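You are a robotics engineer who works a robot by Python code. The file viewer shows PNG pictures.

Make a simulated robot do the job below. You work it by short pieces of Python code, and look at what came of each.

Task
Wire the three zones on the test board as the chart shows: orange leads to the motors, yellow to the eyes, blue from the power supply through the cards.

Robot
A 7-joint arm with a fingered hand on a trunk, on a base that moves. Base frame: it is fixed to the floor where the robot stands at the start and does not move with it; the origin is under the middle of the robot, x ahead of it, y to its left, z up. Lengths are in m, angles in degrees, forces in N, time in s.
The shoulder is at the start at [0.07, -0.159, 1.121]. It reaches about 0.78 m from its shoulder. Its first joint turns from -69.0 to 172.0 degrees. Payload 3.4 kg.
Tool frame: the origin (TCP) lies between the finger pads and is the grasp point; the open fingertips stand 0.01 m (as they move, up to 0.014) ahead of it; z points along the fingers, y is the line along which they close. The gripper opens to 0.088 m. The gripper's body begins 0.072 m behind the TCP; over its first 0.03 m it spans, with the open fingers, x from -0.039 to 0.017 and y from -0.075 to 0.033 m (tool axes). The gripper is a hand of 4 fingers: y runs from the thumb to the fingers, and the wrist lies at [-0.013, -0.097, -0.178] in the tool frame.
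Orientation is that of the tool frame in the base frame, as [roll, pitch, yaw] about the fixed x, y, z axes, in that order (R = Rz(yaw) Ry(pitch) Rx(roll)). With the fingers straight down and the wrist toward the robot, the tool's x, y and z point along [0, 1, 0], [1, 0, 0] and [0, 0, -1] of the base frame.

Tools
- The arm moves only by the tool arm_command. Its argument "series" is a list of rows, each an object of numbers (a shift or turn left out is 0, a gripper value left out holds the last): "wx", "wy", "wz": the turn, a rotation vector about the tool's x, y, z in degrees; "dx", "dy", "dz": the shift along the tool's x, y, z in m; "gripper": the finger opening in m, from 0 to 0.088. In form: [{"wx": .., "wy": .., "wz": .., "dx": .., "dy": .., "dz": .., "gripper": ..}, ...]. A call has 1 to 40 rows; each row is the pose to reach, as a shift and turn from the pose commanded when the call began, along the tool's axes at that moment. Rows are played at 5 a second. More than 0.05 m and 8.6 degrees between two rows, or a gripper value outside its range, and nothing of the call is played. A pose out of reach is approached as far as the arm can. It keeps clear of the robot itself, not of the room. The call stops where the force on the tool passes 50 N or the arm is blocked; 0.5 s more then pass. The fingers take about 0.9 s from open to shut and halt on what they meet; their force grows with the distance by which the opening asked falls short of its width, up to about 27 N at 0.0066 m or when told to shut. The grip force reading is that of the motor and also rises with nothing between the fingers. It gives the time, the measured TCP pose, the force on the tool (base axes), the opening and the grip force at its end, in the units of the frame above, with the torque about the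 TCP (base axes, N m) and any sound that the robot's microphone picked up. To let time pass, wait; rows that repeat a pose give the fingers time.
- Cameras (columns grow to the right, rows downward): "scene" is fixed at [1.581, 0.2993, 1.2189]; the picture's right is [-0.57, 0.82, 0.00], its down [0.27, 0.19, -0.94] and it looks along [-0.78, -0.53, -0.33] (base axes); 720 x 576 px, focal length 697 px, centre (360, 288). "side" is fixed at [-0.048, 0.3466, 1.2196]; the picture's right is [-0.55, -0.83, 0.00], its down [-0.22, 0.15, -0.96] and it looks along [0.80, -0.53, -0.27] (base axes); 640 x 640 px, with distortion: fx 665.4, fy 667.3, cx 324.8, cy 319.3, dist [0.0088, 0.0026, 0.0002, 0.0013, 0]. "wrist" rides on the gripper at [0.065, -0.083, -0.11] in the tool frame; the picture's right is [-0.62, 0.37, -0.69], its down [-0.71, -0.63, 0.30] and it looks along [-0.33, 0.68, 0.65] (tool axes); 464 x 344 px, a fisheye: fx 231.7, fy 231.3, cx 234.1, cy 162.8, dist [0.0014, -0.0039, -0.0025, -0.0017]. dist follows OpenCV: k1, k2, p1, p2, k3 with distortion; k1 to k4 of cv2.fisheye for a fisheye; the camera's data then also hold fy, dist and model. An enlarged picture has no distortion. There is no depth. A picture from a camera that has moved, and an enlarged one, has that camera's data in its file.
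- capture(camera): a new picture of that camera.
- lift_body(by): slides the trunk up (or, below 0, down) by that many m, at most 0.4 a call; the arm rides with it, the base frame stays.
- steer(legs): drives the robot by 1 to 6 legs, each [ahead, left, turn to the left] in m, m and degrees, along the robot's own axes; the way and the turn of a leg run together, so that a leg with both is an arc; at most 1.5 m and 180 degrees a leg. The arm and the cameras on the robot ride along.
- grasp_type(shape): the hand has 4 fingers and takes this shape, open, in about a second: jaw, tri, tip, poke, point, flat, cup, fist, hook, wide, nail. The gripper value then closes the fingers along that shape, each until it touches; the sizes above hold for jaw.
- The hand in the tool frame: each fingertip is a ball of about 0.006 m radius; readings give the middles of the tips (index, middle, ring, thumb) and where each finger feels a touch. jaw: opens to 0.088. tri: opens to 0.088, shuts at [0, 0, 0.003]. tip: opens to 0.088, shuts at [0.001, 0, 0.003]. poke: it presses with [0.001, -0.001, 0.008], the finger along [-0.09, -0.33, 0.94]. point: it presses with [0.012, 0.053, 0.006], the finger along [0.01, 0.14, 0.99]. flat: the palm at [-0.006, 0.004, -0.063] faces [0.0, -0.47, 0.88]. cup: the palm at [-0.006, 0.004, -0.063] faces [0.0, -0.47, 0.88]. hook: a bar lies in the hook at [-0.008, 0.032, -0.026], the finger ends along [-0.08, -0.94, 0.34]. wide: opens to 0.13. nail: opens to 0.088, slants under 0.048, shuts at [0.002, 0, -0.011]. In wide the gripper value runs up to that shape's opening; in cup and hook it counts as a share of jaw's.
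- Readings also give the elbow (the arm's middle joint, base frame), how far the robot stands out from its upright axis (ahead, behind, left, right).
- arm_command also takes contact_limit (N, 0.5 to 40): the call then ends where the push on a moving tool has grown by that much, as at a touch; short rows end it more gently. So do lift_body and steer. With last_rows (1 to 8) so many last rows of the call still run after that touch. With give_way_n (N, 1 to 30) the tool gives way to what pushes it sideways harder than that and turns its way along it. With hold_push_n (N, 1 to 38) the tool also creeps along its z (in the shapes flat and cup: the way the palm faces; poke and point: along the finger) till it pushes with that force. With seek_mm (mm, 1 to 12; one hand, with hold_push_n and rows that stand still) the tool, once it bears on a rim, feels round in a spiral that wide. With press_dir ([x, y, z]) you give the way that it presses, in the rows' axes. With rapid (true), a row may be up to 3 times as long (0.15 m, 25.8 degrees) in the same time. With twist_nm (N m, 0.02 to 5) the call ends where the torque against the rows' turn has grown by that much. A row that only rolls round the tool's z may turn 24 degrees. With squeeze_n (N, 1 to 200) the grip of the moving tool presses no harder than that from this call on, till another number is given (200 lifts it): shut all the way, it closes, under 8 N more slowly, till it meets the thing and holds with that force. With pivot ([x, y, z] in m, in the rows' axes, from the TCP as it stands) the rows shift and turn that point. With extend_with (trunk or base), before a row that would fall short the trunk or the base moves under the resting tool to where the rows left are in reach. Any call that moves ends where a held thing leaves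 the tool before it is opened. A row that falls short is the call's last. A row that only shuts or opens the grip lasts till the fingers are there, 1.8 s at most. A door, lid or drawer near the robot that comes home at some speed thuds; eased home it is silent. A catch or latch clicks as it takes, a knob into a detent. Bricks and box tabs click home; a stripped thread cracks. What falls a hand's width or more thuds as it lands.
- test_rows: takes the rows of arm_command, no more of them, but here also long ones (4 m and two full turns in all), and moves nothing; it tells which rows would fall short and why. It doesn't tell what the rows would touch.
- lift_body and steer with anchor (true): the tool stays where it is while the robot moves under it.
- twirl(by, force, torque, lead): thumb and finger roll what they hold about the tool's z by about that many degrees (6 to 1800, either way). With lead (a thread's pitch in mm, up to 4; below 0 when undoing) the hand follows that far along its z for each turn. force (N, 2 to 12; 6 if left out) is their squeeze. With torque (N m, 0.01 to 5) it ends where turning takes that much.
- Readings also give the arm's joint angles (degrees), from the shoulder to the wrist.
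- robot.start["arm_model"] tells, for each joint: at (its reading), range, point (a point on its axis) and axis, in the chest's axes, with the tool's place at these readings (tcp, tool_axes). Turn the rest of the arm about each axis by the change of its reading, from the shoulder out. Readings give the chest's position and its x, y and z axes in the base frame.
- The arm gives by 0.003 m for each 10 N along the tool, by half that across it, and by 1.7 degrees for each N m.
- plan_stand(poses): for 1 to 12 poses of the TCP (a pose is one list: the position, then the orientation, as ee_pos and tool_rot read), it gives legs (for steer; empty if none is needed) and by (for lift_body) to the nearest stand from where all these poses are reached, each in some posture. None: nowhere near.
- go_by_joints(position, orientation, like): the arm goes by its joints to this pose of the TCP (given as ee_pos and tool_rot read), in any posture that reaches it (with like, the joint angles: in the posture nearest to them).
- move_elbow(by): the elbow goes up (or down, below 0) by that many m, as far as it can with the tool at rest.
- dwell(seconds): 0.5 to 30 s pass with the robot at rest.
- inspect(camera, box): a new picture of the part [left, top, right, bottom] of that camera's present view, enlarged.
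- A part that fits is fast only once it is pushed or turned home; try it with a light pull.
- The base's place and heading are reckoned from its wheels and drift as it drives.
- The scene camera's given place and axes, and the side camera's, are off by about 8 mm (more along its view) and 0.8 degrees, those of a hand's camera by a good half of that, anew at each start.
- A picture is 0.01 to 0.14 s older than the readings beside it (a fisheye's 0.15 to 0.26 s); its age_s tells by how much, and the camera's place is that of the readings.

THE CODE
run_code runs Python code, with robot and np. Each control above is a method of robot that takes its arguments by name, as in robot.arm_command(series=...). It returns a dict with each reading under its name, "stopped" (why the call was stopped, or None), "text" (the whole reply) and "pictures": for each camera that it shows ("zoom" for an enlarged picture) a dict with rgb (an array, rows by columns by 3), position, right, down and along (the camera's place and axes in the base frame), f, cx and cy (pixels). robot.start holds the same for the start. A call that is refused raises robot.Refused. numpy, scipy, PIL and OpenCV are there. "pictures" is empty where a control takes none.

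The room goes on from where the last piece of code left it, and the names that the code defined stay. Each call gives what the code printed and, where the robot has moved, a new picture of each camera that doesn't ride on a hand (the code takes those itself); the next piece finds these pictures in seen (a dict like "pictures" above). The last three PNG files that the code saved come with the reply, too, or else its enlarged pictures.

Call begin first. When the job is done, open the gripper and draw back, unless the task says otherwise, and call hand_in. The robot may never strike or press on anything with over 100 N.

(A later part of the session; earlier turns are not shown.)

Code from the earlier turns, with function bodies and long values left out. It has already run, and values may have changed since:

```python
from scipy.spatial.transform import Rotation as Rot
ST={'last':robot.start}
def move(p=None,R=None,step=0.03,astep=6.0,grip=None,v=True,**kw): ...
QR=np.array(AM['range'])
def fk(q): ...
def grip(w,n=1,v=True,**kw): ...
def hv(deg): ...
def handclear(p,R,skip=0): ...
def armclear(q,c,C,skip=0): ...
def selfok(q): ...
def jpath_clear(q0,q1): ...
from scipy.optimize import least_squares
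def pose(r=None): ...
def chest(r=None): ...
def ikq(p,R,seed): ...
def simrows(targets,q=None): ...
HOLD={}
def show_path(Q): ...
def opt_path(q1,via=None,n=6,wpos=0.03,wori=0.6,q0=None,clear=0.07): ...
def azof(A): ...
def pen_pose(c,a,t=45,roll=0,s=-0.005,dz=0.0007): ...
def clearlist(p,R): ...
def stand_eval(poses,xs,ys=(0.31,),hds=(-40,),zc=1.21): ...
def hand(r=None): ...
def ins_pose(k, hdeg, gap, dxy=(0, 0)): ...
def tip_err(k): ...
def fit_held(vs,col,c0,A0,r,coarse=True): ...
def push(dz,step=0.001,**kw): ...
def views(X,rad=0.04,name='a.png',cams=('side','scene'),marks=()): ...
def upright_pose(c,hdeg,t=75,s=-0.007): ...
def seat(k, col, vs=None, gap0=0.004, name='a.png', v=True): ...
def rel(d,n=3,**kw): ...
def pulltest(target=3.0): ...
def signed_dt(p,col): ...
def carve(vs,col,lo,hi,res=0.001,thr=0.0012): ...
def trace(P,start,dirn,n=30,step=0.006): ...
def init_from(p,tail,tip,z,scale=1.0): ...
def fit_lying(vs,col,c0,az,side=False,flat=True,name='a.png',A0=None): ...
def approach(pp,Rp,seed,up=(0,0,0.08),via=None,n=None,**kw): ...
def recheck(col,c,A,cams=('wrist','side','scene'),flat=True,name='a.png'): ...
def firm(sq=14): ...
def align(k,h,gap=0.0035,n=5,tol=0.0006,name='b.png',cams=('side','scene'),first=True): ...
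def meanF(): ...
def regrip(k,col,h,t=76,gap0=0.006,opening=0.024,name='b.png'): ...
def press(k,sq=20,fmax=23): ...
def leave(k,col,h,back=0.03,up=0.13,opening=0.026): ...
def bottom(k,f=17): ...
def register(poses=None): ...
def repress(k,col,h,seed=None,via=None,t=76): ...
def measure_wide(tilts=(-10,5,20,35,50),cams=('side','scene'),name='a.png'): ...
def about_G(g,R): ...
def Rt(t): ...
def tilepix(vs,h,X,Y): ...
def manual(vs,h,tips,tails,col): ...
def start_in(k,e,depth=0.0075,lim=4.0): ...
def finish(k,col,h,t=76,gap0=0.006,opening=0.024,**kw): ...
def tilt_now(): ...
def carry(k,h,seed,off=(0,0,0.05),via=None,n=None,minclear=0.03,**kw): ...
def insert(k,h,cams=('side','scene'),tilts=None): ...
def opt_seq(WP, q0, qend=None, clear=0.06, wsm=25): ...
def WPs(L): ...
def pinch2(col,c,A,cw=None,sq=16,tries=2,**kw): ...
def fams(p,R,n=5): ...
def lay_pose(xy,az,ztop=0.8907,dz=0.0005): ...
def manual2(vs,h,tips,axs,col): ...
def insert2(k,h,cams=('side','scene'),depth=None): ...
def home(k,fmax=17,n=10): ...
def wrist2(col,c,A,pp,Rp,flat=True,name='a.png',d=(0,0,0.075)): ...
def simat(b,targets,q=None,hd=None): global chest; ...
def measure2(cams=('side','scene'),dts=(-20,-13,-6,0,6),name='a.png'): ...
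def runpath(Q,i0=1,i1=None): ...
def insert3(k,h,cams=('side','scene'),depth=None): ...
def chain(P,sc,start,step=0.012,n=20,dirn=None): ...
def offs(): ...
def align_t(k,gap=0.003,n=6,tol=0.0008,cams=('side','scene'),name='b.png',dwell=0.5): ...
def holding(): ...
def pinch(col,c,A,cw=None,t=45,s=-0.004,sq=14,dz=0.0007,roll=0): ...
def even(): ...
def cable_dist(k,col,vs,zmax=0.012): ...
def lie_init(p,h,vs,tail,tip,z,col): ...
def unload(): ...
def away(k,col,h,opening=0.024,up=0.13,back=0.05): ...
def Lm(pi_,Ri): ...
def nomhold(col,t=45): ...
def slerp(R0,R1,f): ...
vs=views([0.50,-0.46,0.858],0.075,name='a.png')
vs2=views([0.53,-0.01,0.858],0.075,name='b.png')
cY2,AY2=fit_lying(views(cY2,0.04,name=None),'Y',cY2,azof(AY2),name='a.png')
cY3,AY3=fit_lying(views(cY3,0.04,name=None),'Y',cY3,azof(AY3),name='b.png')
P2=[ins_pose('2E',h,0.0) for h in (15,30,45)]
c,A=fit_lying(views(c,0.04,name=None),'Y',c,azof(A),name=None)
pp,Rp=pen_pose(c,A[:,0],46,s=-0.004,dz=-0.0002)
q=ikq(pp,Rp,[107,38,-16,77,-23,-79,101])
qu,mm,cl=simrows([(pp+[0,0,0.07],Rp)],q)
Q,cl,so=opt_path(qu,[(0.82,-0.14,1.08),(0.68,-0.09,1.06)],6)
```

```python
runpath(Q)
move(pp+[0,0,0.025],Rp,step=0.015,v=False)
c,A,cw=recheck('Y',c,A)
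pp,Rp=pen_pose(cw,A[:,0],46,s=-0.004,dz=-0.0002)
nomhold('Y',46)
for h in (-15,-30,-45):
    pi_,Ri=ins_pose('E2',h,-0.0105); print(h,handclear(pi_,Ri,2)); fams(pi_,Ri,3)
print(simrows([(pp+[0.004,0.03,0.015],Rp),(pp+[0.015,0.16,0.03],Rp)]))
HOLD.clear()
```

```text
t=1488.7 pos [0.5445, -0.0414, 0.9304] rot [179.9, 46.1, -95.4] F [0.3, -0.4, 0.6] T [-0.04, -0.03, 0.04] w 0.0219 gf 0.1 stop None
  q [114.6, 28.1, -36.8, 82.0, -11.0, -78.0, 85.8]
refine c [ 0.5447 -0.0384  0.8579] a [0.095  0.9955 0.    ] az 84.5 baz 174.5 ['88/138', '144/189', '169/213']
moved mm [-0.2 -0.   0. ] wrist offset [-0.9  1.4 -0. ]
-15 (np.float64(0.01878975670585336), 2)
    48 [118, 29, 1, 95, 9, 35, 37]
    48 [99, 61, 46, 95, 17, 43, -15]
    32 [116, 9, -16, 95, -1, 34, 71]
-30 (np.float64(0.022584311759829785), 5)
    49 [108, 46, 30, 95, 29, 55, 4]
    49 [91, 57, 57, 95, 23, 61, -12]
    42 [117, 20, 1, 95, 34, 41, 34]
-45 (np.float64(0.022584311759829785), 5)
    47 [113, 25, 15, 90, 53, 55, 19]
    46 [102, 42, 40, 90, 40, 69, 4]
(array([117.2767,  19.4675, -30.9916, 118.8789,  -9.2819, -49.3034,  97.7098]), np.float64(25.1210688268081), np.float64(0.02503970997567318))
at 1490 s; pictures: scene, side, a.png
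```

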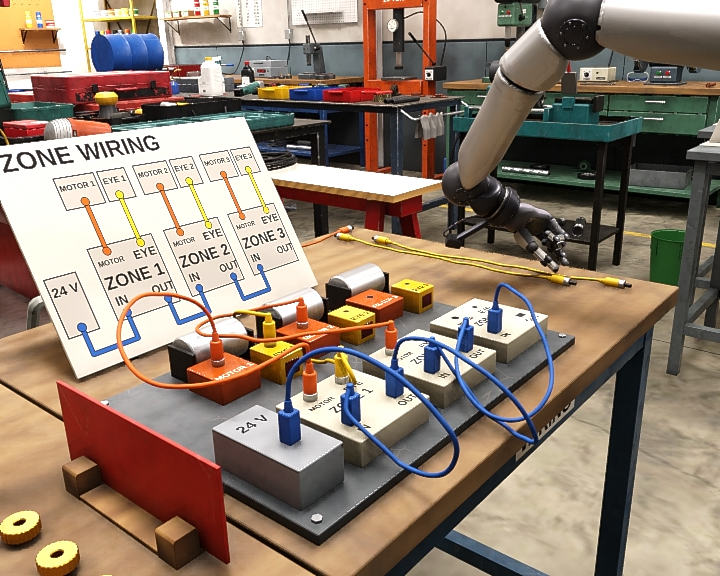

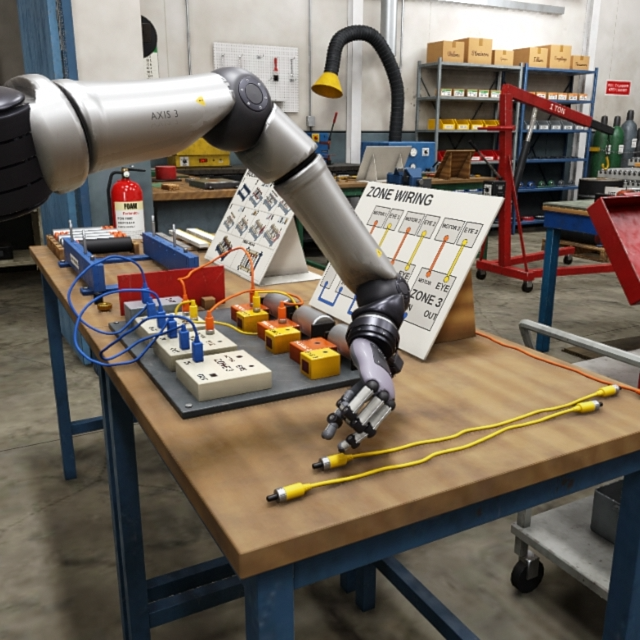

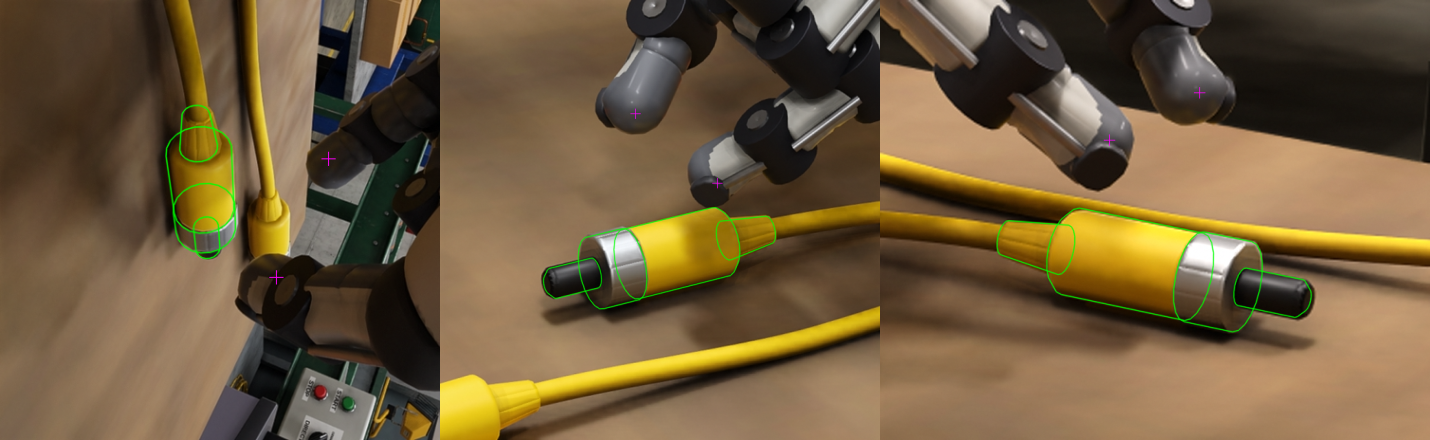

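```python
nomhold('Y',46)
h=-35; pi_,Ri=ins_pose('E2',h,0.0)
qi=ikq(pi_,Ri,[108,42,32,93,33,58,5]); qe,mm,cl=simrows([(pi_+[0,0,0.05],Ri)],qi); print(qi.round(0),qe.round(0),mm)
q0,mm,_=simrows([(pp+[0.004,0.03,0.015],Rp),(pp+[0.018,0.165,0.03],Rp)])
WP=WPs([((0.62,0.07,0.95),0.012,slerp(Rp,Ri,0.05),12),((0.69,0.0,1.0),0.015,slerp(Rp,Ri,0.25),16),((0.76,-0.07,1.03),0.015,slerp(Rp,Ri,0.5),18),((0.83,-0.13,1.03),0.015,slerp(Rp,Ri,0.75),15),((0.885,-0.175,1.005),0.01,slerp(Rp,Ri,0.93),8),(pi_+[0,0,0.05],0.002,Ri,1)])
Q,cost=opt_seq(WP,q0,qe); show_path(Q); print([round(float(selfok(q)),3) for q in Q])
HOLD.clear()
```

```text
[109.  44.  31.  95.  35.  59.   4.] [118.  47.  30. 100.  40.  61.  -3.] 44.47788742480323
seq cost 3.5 clear 0.031 self 0.061
[117.  19. -30. 120.  -9. -49.  98.] [0.561 0.122 0.889] a [0.1 1.  0. ] y [-1.   0.1 -0. ] elbow [0.73 0.04 1.3 ]
[130.   6. -32. 119.  -5. -57.  94.] [0.62 0.07 0.95] a [-0.01  0.99 -0.11] y [-1.   -0.02 -0.07] elbow [0.76 0.09 1.36]
[142.  -3. -31. 117.  -2. -52.  88.] [ 0.689 -0.     0.999] a [-0.14  0.91 -0.39] y [-0.94 -0.25 -0.24] elbow [0.76 0.15 1.41]
[149.  -3. -30. 115.   4. -35.  79.] [ 0.76  -0.071  1.029] a [-0.16  0.71 -0.69] y [-0.77 -0.53 -0.37] elbow [0.74 0.17 1.43]
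[145.  -3. -26. 112.  15. -10.  68.] [ 0.83  -0.131  1.029] a [-0.12  0.42 -0.9 ] y [-0.59 -0.76 -0.28] elbow [0.75 0.16 1.42]
[134.  -3. -21. 107.  30.  13.  59.] [ 0.885 -0.175  1.005] a [-0.04  0.14 -0.99] y [-0.54 -0.84 -0.1 ] elbow [0.79 0.14 1.38]
[124.  -3. -17. 100.  44.  25.  51.] [ 0.915 -0.193  0.978] a [ 0.  0. -1.] y [-0.57 -0.82 -0.  ] elbow [0.81 0.12 1.34]
[0.13, 0.136, 0.086, 0.061, 0.076, 0.114, 0.139]
at 1490 s; pictures: none, as the robot has not moved
```

```python
def opt_seq2(WP,q0,qend,clear=0.06,wsm=25,wend=12,q2min=12):
    c,C=chest(); q0=np.array(q0,float); qend=np.array(qend,float); n=len(WP); cache={}
    def one(i,q):
        key=(i,q.tobytes())
        if key not in cache:
            p,R,_,_=fk(q); m=np.minimum(q-QR[:,0],QR[:,1]-q); P,sp,Rd,sr=WP[i]
            rv=Rot.from_matrix((C@R)@Rd.T).as_rotvec()
            cache[key]=np.r_[(c+C@p-P)/sp,rv/(np.radians(sr)*np.array([1,1,2.0 if sr>4 else 1])),np.maximum(0,np.array([12,20,15,12,15,12,15])-m)/3,max(0,clear-armclear(q,c,C))/0.005,max(0,0.05-selfok(q))/0.005,max(0,q2min-q[1])/6]
        return cache[key]
    def f(x):
        Q=x.reshape(-1,7); A=np.r_[[q0],Q]
        return np.r_[np.concatenate([one(i,q) for i,q in enumerate(Q)]),(np.diff(A,axis=0)/wsm).ravel(),(Q[-1]-qend)/wend]
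    x0=[q0+(qend-q0)*(i+1)/n for i in range(n)]
    s=least_squares(f,np.array(x0).ravel(),x_scale=10,max_nfev=40)
    Q=[q0]+list(s.x.reshape(-1,7))
    cl=min(jpath_clear(a,b) for a,b in zip(Q,Q[1:])); so=min(selfok(a+(b-a)*t) for a,b in zip(Q,Q[1:]) for t in (0.33,0.66,1))
    print('seq cost %.1f clear %.3f self %.3f'%(s.cost,cl,so)); return Q,s.cost
nomhold('Y',46)
Q,cost=opt_seq2(WP,q0,qe); show_path(Q); print([round(float(selfok(q)),3) for q in Q])
HOLD.clear()
```

```text
seq cost 9.6 clear 0.031 self 0.070
[117.  19. -30. 120.  -9. -49.  98.] [0.561 0.122 0.889] a [0.1 1.  0. ] y [-1.   0.1 -0. ] elbow [0.73 0.04 1.3 ]
[133.  12. -31. 119.  -9. -58.  96.] [0.619 0.07  0.949] a [ 0.03  1.   -0.09] y [-0.99  0.02 -0.11] elbow [0.73 0.08 1.37]
[149.  10. -30. 116.  -8. -53.  88.] [ 0.689 -0.001  0.998] a [-0.07  0.94 -0.34] y [-0.89 -0.21 -0.4 ] elbow [0.7  0.12 1.42]
[156.  10. -29. 116.  -0. -30.  67.] [ 0.76  -0.071  1.028] a [-0.16  0.71 -0.69] y [-0.59 -0.62 -0.51] elbow [0.68 0.14 1.44]
[151.  11. -22. 116.  18.   1.  44.] [ 0.83  -0.131  1.029] a [-0.11  0.34 -0.93] y [-0.39 -0.88 -0.27] elbow [0.69 0.13 1.43]
[139.  24.  -5. 109.  38.  33.  23.] [ 0.885 -0.175  1.004] a [-0.01  0.07 -1.  ] y [-0.46 -0.89 -0.06] elbow [0.68 0.07 1.38]
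[122.  42.  24. 100.  42.  57.   2.] [ 0.915 -0.193  0.978] a [ 0. -0. -1.] y [-0.57 -0.82 -0.  ] elbow [0.65 0.01 1.29]
[0.13, 0.138, 0.091, 0.07, 0.087, 0.146, 0.201]
at 1490 s; pictures: none, as the robot has not moved
```

```python
cm=cw.copy(); cm[1]=c[1]
pp,Rp=pinch2('Y',c,A,cm,t=46,s=-0.004,sq=16,dz=-0.0002)
print(even())
if even():
    move(pp+[0,0.004,0.008],Rp,step=0.004,v=False); hand()
    move(pp+[0.004,0.03,0.015],Rp,step=0.012,v=False); hand()
    if holding(): move(pp+[0.018,0.165,0.03],Rp,step=0.015,v=False); hand()
    if holding(): measure2(); print(offs())
```

```text
at pinch: err mm [ 0.9 -0.4  0.6] F [-0.7, -0.8, 0.5] None []
z 0.8600 F [-0.1, 0.21, -0.26] gf 0.0 tips [[0.4, 17.0, 3.0], [-0.6, -16.2, 2.8]] 
   err mm [-0.5  0.5  0.6] []
   w 0.0100 gf 16.2 idx [ 3.5 10.3  3. ] thb [-1.  -8.8  2.1] ['touch: [[0.0038, 0.0103, 0.0054], -, -, [-0.0005, -0.0048, 0.0018]]']
in hand c [-0.1 -1.6  6.1] tilt 46.0 skew 0.3 b [0.011 1.    0.004]
False
at 1496 s; pictures: scene, side
```

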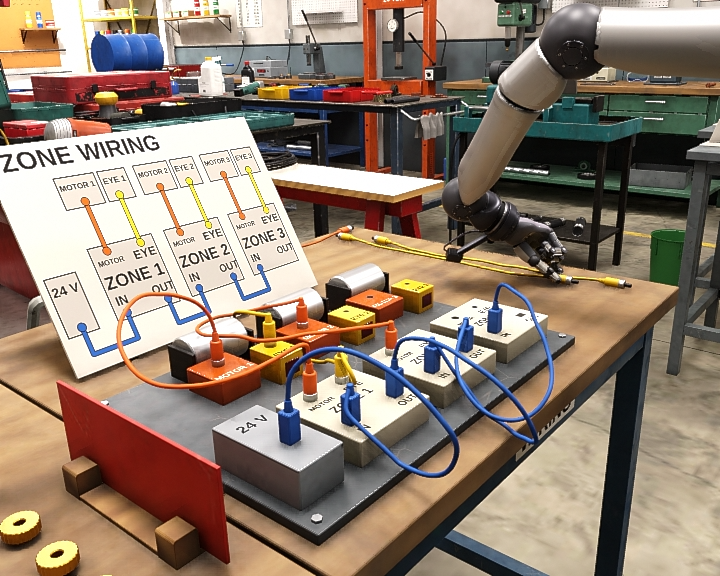

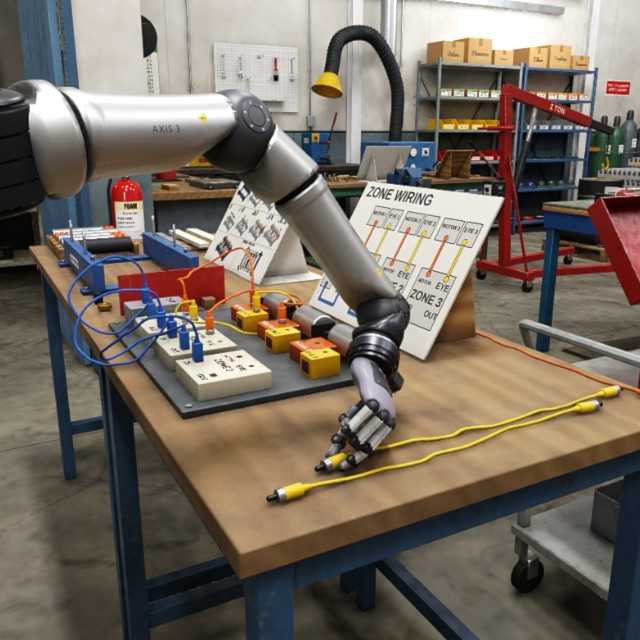

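```python
print(pose()[0]-pp, meanF())
grip(0.022,n=3,v=False); move(pp+[0,0,0.02],Rp,step=0.01,v=False)
c,A,cw=recheck('Y',c,A)
cm=cw.copy(); cm[1]=c[1]
pp,Rp=pinch2('Y',c,A,cm,t=46,s=-0.004,sq=14,dz=0.0002)
print(even(), pose()[0]-pp, offs())
```

```text
[-0.0009  0.0014  0.0027] [-0.15  0.81  2.73]
refine c [ 0.5428 -0.0391  0.8575] a [0.0406 0.9992 0.    ] az 87.7 baz 177.7 ['73/110', '125/161', '158/190']
moved mm [-1.9 -0.7 -0.4] wrist offset [ 0.2 -0.1 -0.6]
at pinch: err mm [0.4 1.  0.2] F [-0.5, -0.8, 0.7] None ['touch: [[0.0034, 0.019, 0.01], -, -, [0.0033, -0.0211, 0.0098]]']
z 0.8590 F [0.03, 0.22, 0.21] gf 0.0 tips [[-0.1, 17.1, 3.1], [0.2, -18.1, 1.8]] 
   err mm [ 0.4 -1.8  0.2] []
   w 0.0092 gf 6.2 idx [1.2 9.8 3.4] thb [ -0.5 -13.    2. ] ['touch: [[0.0011, 0.0062, 0.0031], -, -, [-0.0005, -0.0077, 0.0017]]']
in hand c [-3.1  0.1  7. ] tilt 46.1 skew 0.4 b [ 0.004  1.    -0.004]
at pinch: err mm [-0.4  0.1 -0.3] F [0.1, 0.8, 0.2] None ['touch: [[0.0017, 0.019, 0.0101], -, -, -]']
   w 0.0099 gf 5.9 idx [1.1 9.1 3.4] thb [ -0.2 -12.8   1.9] ['touch: [[0.0015, 0.0062, 0.0031], -, -, [0.0, -0.0094, 0.0021]]']
in hand c [-2.4 -1.   5.3] tilt 45.8 skew 0.2 b [ 0.003  1.    -0.001]
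True [-0.0005  0.0003 -0.    ] 0.2
at 1511 s; pictures: scene, side, a.png
```

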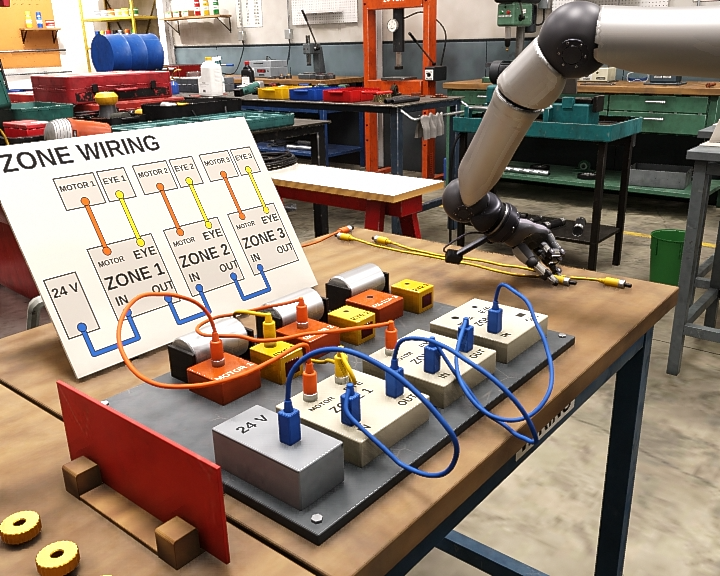

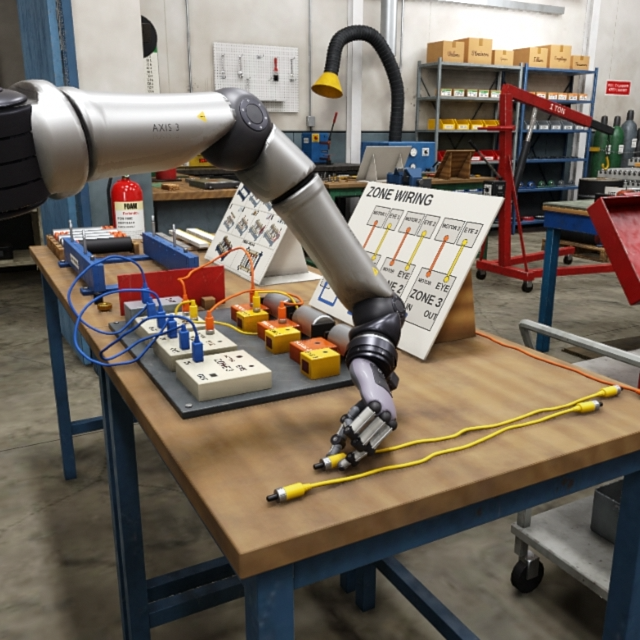

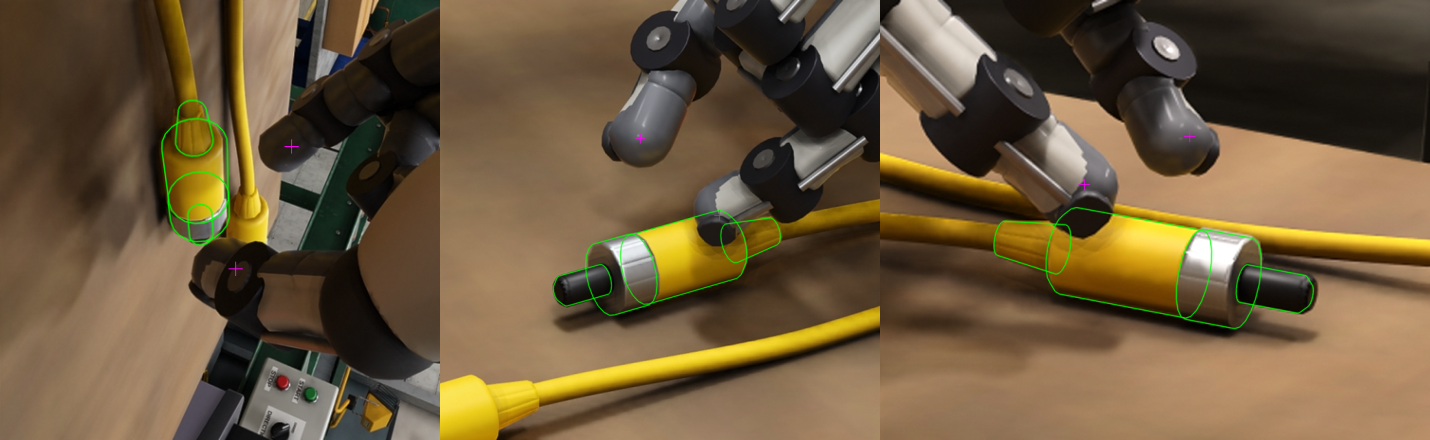

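```python
move(pp+[0,0.004,0.008],Rp,step=0.004,v=False); hand()
move(pp+[0.006,0.03,0.015],Rp,step=0.012,v=False); hand()
if holding(): move(pp+[0.02,0.15,0.025],Rp,step=0.015,v=False); hand()
if holding(): measure2(); print(offs())
```

```text
w 0.0111 gf 6.4 idx [1.1 9.1 3.4] thb [ -0.2 -12.8   1.9] ['touch: [[0.0014, 0.006, 0.0036], -, -, [-0.0005, -0.0078, 0.0023]]']
   w 0.0111 gf 6.6 idx [1.1 9.1 3.4] thb [ -0.2 -12.8   1.9] ['touch: [[0.0007, 0.0063, 0.0026], -, -, [0.0002, -0.0086, 0.0021]]']
   w 0.0111 gf 6.6 idx [1.1 9.1 3.4] thb [ -0.2 -12.8   1.9] ['touch: [[0.0011, 0.006, 0.0027], -, -, [0.0004, -0.0081, 0.0022]]']
[75, 265, 106, 266, 257, 269, 260, 269, 180, 265]
refine c [0.5648 0.1106 0.8831] a [0.0626 0.9979 0.0163] az 86.4 baz 176.4 ['129/132', '144/171']
in hand c [-2.1 -3.2  5.1] tilt 45.0 skew -0.9 b [-0.009  1.     0.013]
   w 0.0111 gf 5.8 idx [1.1 9.1 3.4] thb [ -0.2 -12.8   1.9] ['touch: [[0.0007, 0.0071, 0.0029], -, -, [0.0003, -0.0078, 0.0013]]']
0.3
at 1516 s; pictures: scene, side, a.png
```

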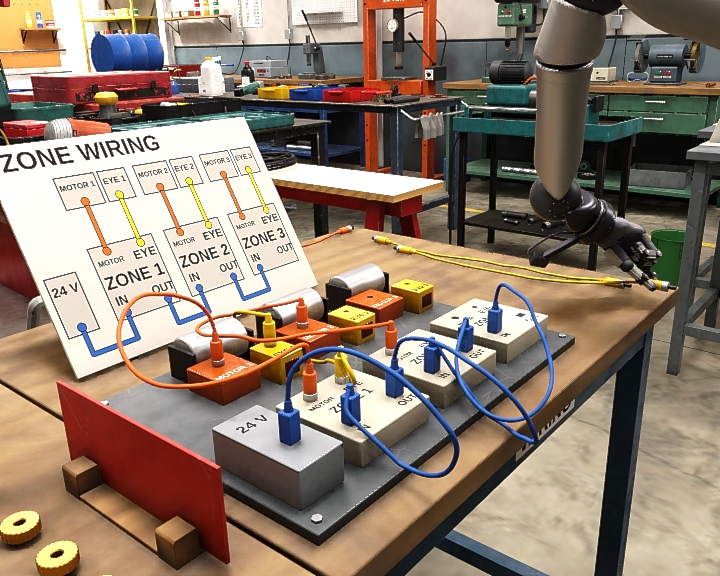

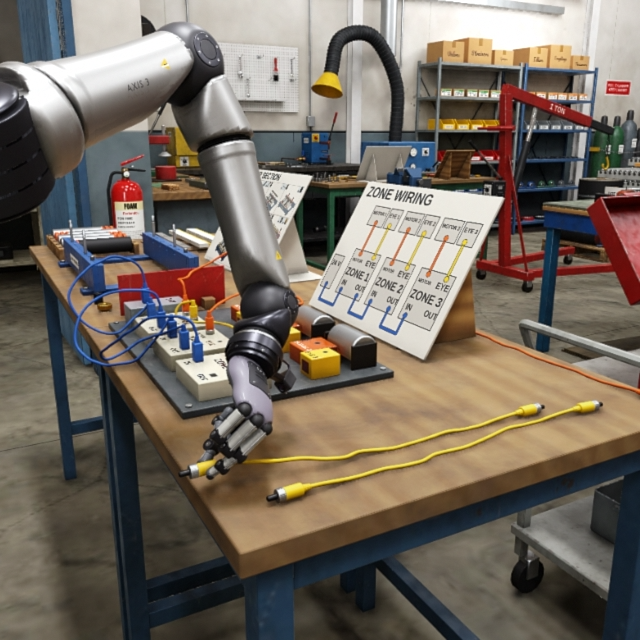

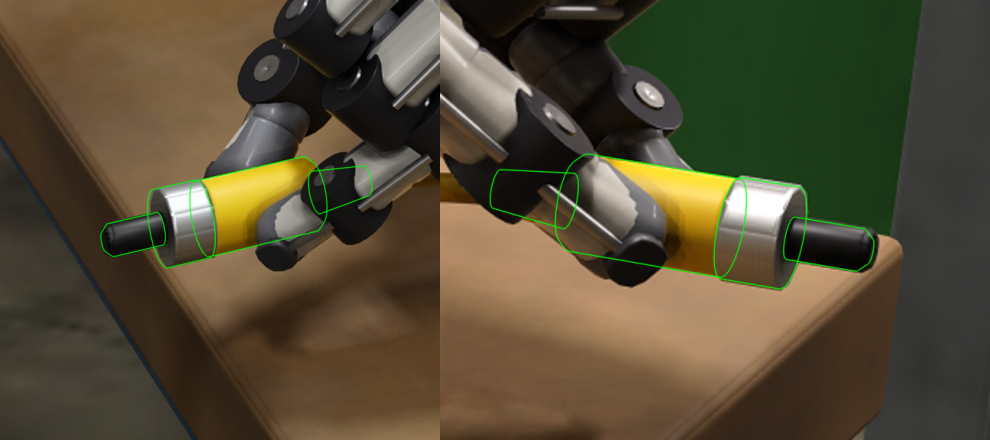

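```python
move(pp+[0.028,0.18,0.04],Rp,step=0.015,v=False); hand()
runpath(Q,1,4); hand()
```

```text
w 0.0111 gf 6.4 idx [1.1 9.1 3.4] thb [ -0.2 -12.8   1.9] ['touch: [[0.0002, 0.0061, 0.0029], -, -, [-0.0003, -0.0084, 0.002]]']
t=1520.9 pos [0.7607, -0.0687, 1.0264] rot [-149.3, -5.5, -46.9] F [0.0, -0.3, -0.6] T [0.03, 0.01, 0.0] w 0.009 gf 6.3 stop None
  q [155.4, 9.5, -28.6, 115.9, 0.4, -30.5, 67.0]
   w 0.0090 gf 6.3 idx [0.7 9.6 4.6] thb [  1.1 -12.    1.5] ['touch: [[0.0017, 0.0058, 0.0033], -, -, [0.0007, -0.008, 0.0018]]']
at 1521 s; pictures: scene, side
```

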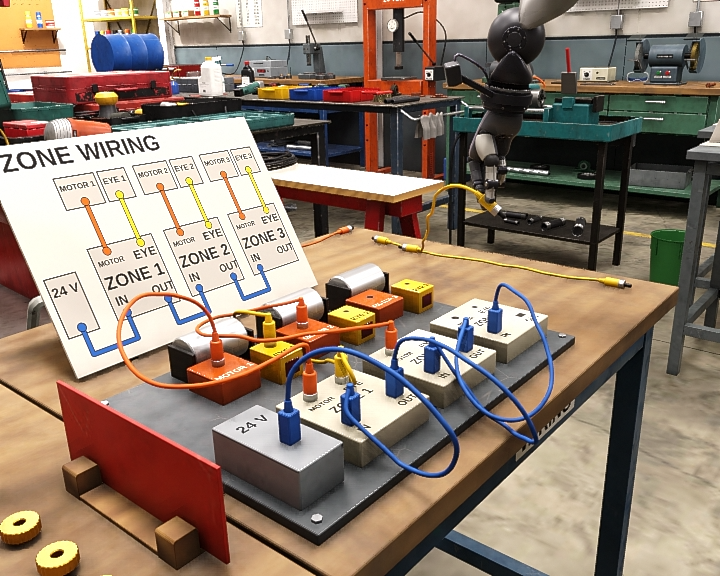

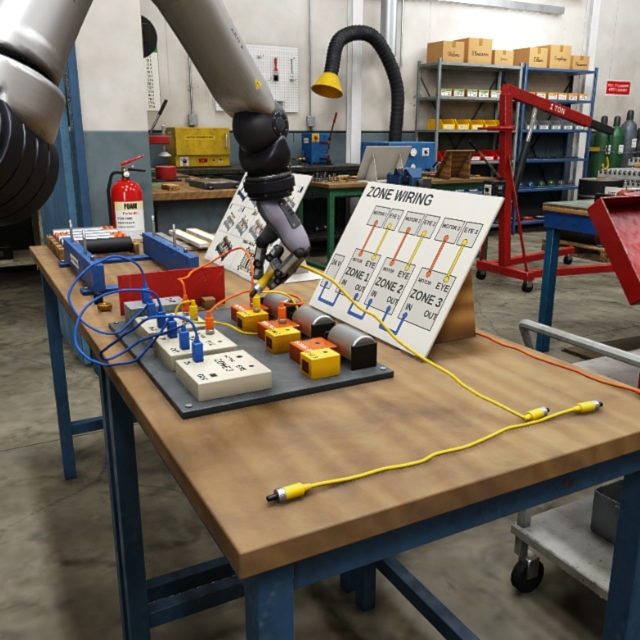

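```python
runpath(Q,4); hand()
if holding():
    c,A=measure2(dts=(-20,-10,0,10)); print(offs(),tilt_now()); tip_err('E2')
```

```text
t=1528.3 pos [0.9163, -0.1899, 0.9772] rot [179.9, -44.0, -34.5] F [0.5, -0.3, 0.2] T [0.05, -0.01, 0.02] w 0.0102 gf 5.8 stop None
  q [121.7, 41.2, 23.1, 99.3, 42.1, 56.9, 2.5]
   w 0.0102 gf 5.8 idx [0.7 9.  4.3] thb [  1.  -11.7   1.8] ['touch: [[0.0017, 0.0059, 0.0032], -, -, [0.0005, -0.0083, 0.0017]]']
[143, 162, 180, 158, 231, 146, 119, 143]
refine c [ 0.9198 -0.1928  0.9698] a [ 0.0479  0.1031 -0.9935] az 65.1 baz -124.7 ['101/107', '131/139']
in hand c [-3.1 -3.   7.1] tilt 44.9 skew -6.5 b [-0.079  0.994  0.082]
   w 0.0108 gf 6.8 idx [0.9 9.3 3.4] thb [  0.4 -13.1   1.7] ['touch: [[0.0007, 0.0055, 0.0032], -, -, [-0.0004, -0.0087, 0.0024]]']
1.1 44.880704565750634
tip-socket mm [ 4.6  3.3 47.9] lean deg [2.7 5.9]
at 1529 s; pictures: scene, side, a.png
```

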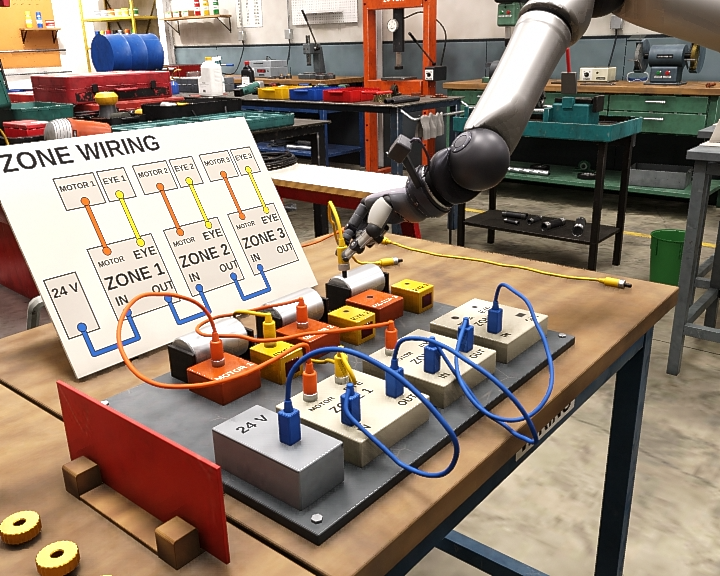

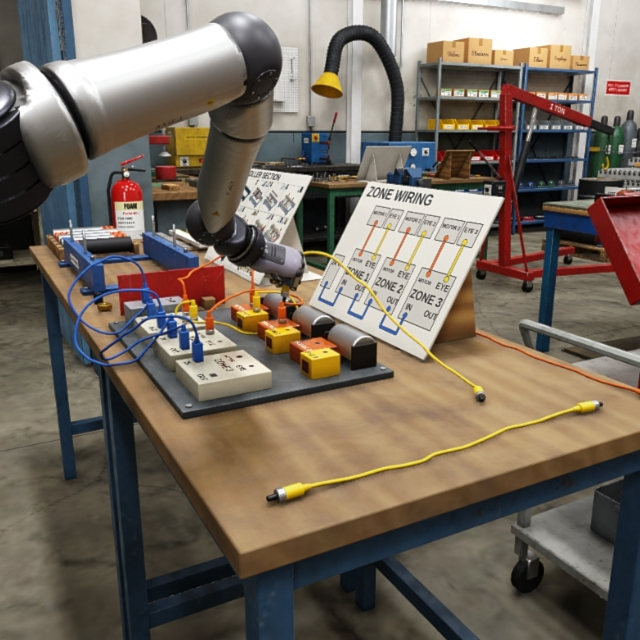

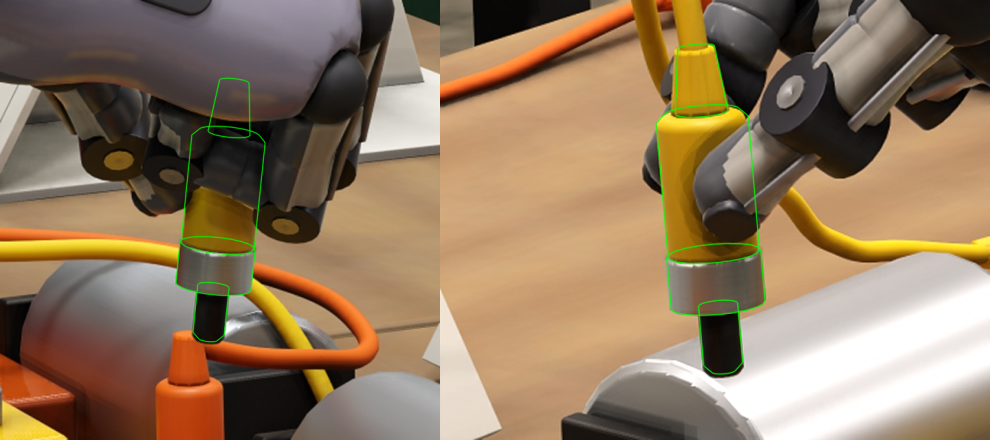

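```python
pi_,Ri=ins_pose('E2',-35,0.025); move(pi_,Ri,step=0.012,astep=4,v=False); hand()
gap=insert3('E2',-35); print(gap)
```

```text
w 0.0108 gf 6.0 idx [0.9 9.3 3.4] thb [  0.4 -13.1   1.7] ['touch: [[0.001, 0.0065, 0.0034], -, -, [0.0001, -0.0081, 0.0016]]']
hand clearance at depth (np.float64(0.021558802874458667), 5)
8 ['104/110', '124/135'] tip-socket mm [ 0.4 -1.2 11.6] lean deg [-0.9  0.2] 
7 ['101/109', '134/140'] 1.3 tip-socket mm [-0.  -0.2  6.4] lean deg [-0.9  0.3] 
in hand c [-3.5 -1.3  7.7] tilt 44.0 skew -6.2 b [-0.074  0.994  0.077]
   w 0.0108 gf 6.9 idx [0.9 9.3 3.4] thb [  0.4 -13.1   1.7] ['touch: [[0.0005, 0.006, 0.0034], -, -, [0.0002, -0.0086, 0.0021]]']
dz -9.9 F [-0.2, 0.2, 1.3] stop None
   w 0.0103 gf 6.1 idx [-0.1  8.4  2.5] thb [  0.2 -10.6   1.4] ['touch: [[0.001, 0.0055, 0.0031], -, -, [0.0006, -0.009, 0.0021]]']
z 0.9235 F [-0.01, -0.07, 1.6] gf 6.0 tips [[-0.1, 8.4, 2.5], [0.2, -10.6, 1.4]] 
estimated depth mm 6.6
seat E2 gap mm [0.2 0.3 7.2] lean [-2.6 -2. ] score 203
0.007236426996459766
at 1537 s; pictures: scene, side, b.png, a.png
```

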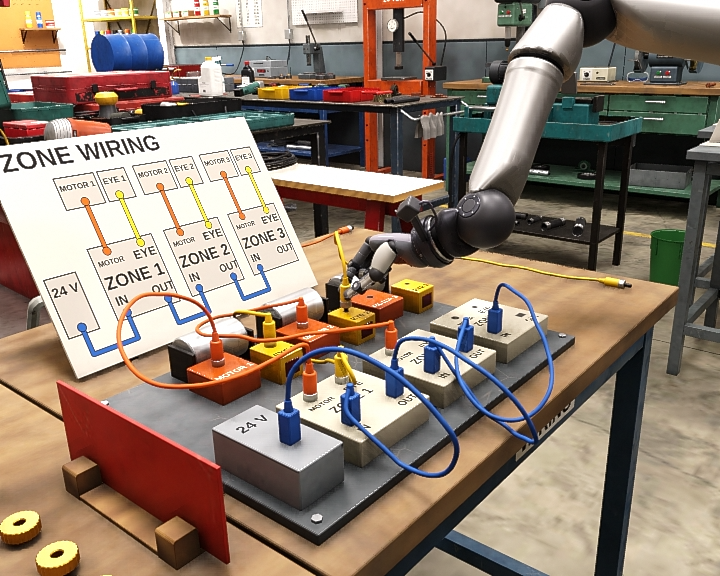

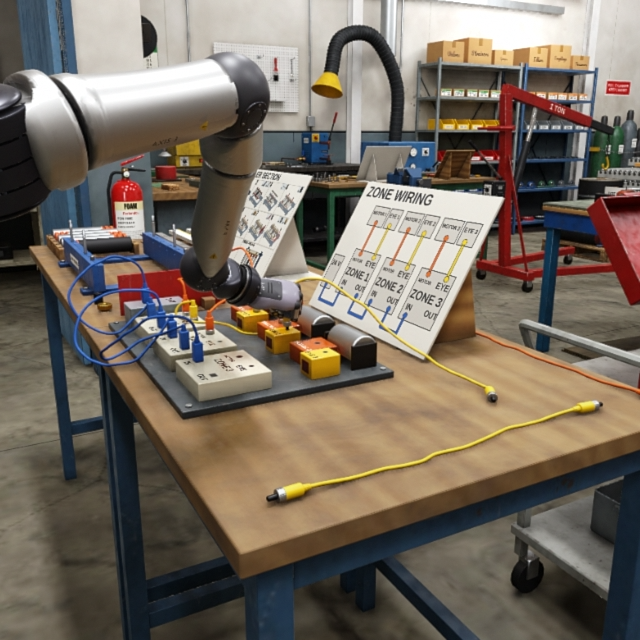

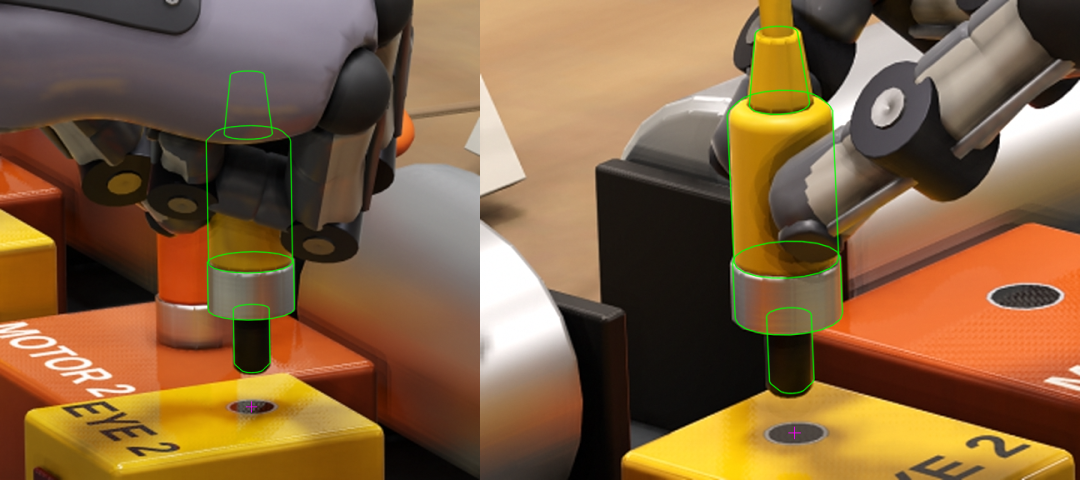

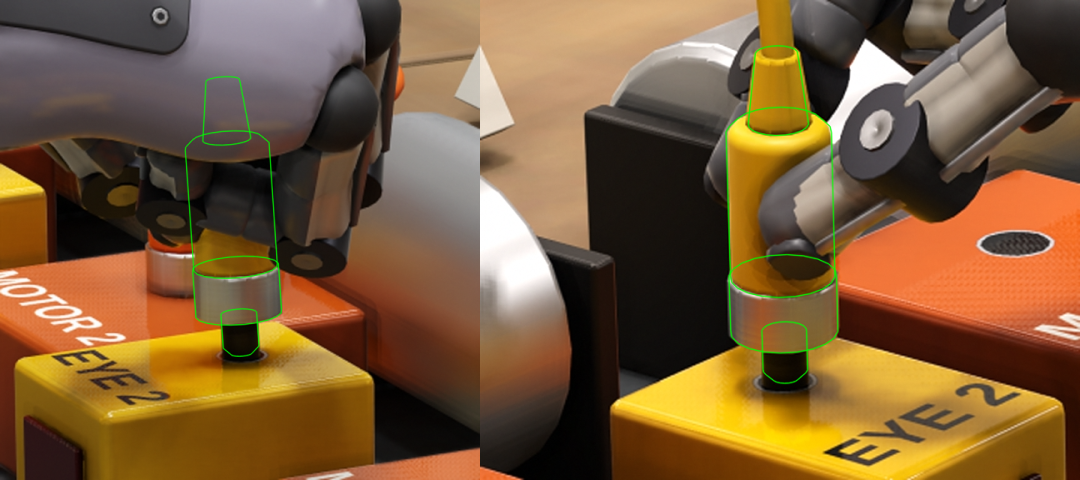

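```python
rel([0,0,-0.002]); 
grip(0.0,n=2,squeeze_n=20,v=False); hand()
sn=home('E2'); print(sn)
c,A,gap=seat('E2','Y',gap0=0.001)
```

```text
z 0.9227 F [0.12, -0.06, 3.73] gf 13.5 tips [[1.8, 7.9, 2.6], [1.9, -9.5, 1.0]] 
   w 0.0072 gf 20.4 idx [0.7 7.2 3.3] thb [ 0.4 -9.3  1.8] ['touch: [[0.0013, 0.0054, 0.0029], -, -, [0.0005, -0.0091, 0.0011]]']
z 0.9222 F [-0.2, -0.28, 4.91] gf 19.8 tips [[0.7, 7.2, 3.3], [1.8, -8.6, 0.8]] 
z 0.9209 F [-0.31, 0.08, 6.6] gf 19.8 tips [[0.7, 7.2, 3.3], [1.8, -8.6, 0.8]] 
z 0.9204 F [-0.3, 0.13, 8.7] gf 20.4 tips [[2.4, 7.5, 2.5], [1.8, -8.6, 0.8]] 
z 0.9191 F [-0.91, 0.74, 11.04] gf 20.1 tips [[2.4, 7.5, 2.5], [1.7, -9.2, 1.4]] 
z 0.9157 F [-0.25, -0.76, 8.91] gf 20.2 tips [[1.0, 8.2, 2.7], [1.7, -9.2, 1.4]] ['heard: snap']
z 0.9153 F [0.16, -0.8, 10.4] gf 20.1 tips [[1.0, 8.2, 2.7], [0.2, -8.5, 1.2]] 
z 0.9134 F [0.13, -1.62, 13.73] gf 20.1 tips [[1.0, 8.2, 2.7], [0.2, -8.5, 1.2]] 
True
seat E2 gap mm [-0.2  0.1 -0.5] lean [-0.5 -0.7] score 160
at 1547 s; pictures: scene, side, a.png
```

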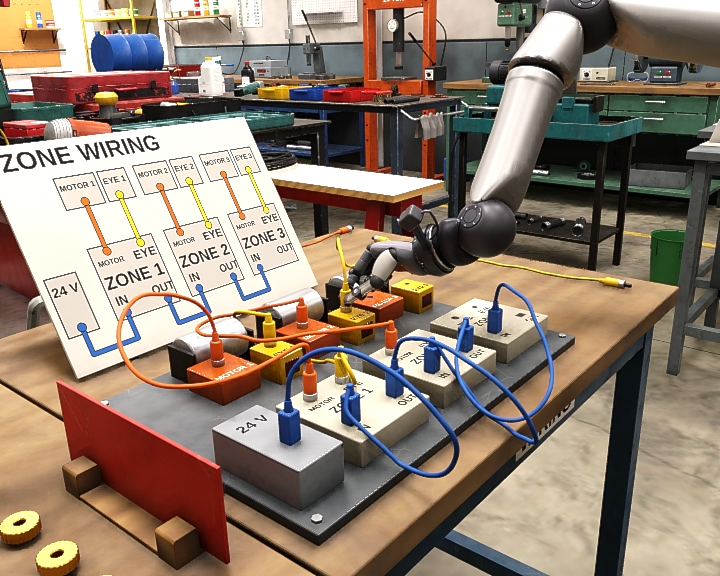

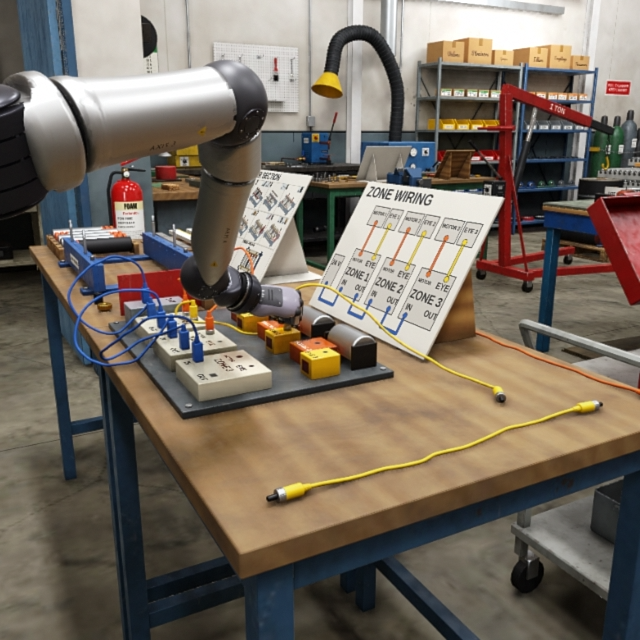

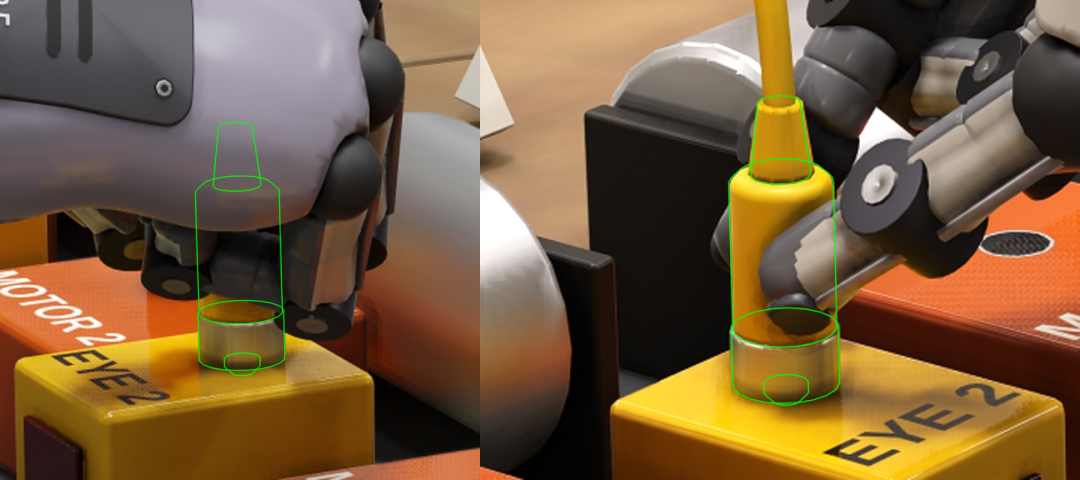

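```python
unload(); grip(0.022,n=2,v=False); p0,R0=pose()
move(p0-hv(-35)*0.025+[0,0,0.01],step=0.008,v=False)
print(away('E2','Y',-35,opening=0.022,up=0.11,back=0.04))
vs=views([0.575,-0.31,0.858],0.06,name='a.png')
```

```text
z 0.9164 F [0.36, -1.45, 8.9] gf 20.2 tips [[1.0, 8.2, 2.7], [0.2, -8.5, 1.2]] 
z 0.9169 F [0.74, -0.87, 5.45] gf 20.2 tips [[1.0, 8.2, 2.7], [0.2, -8.5, 1.2]] 
seat E2 gap mm [-0.1 -0.  -0.5] lean [-0.1  0. ] score 284
-0.00048097595124274584
at 1556 s; pictures: scene, side, b.png, a.png
```

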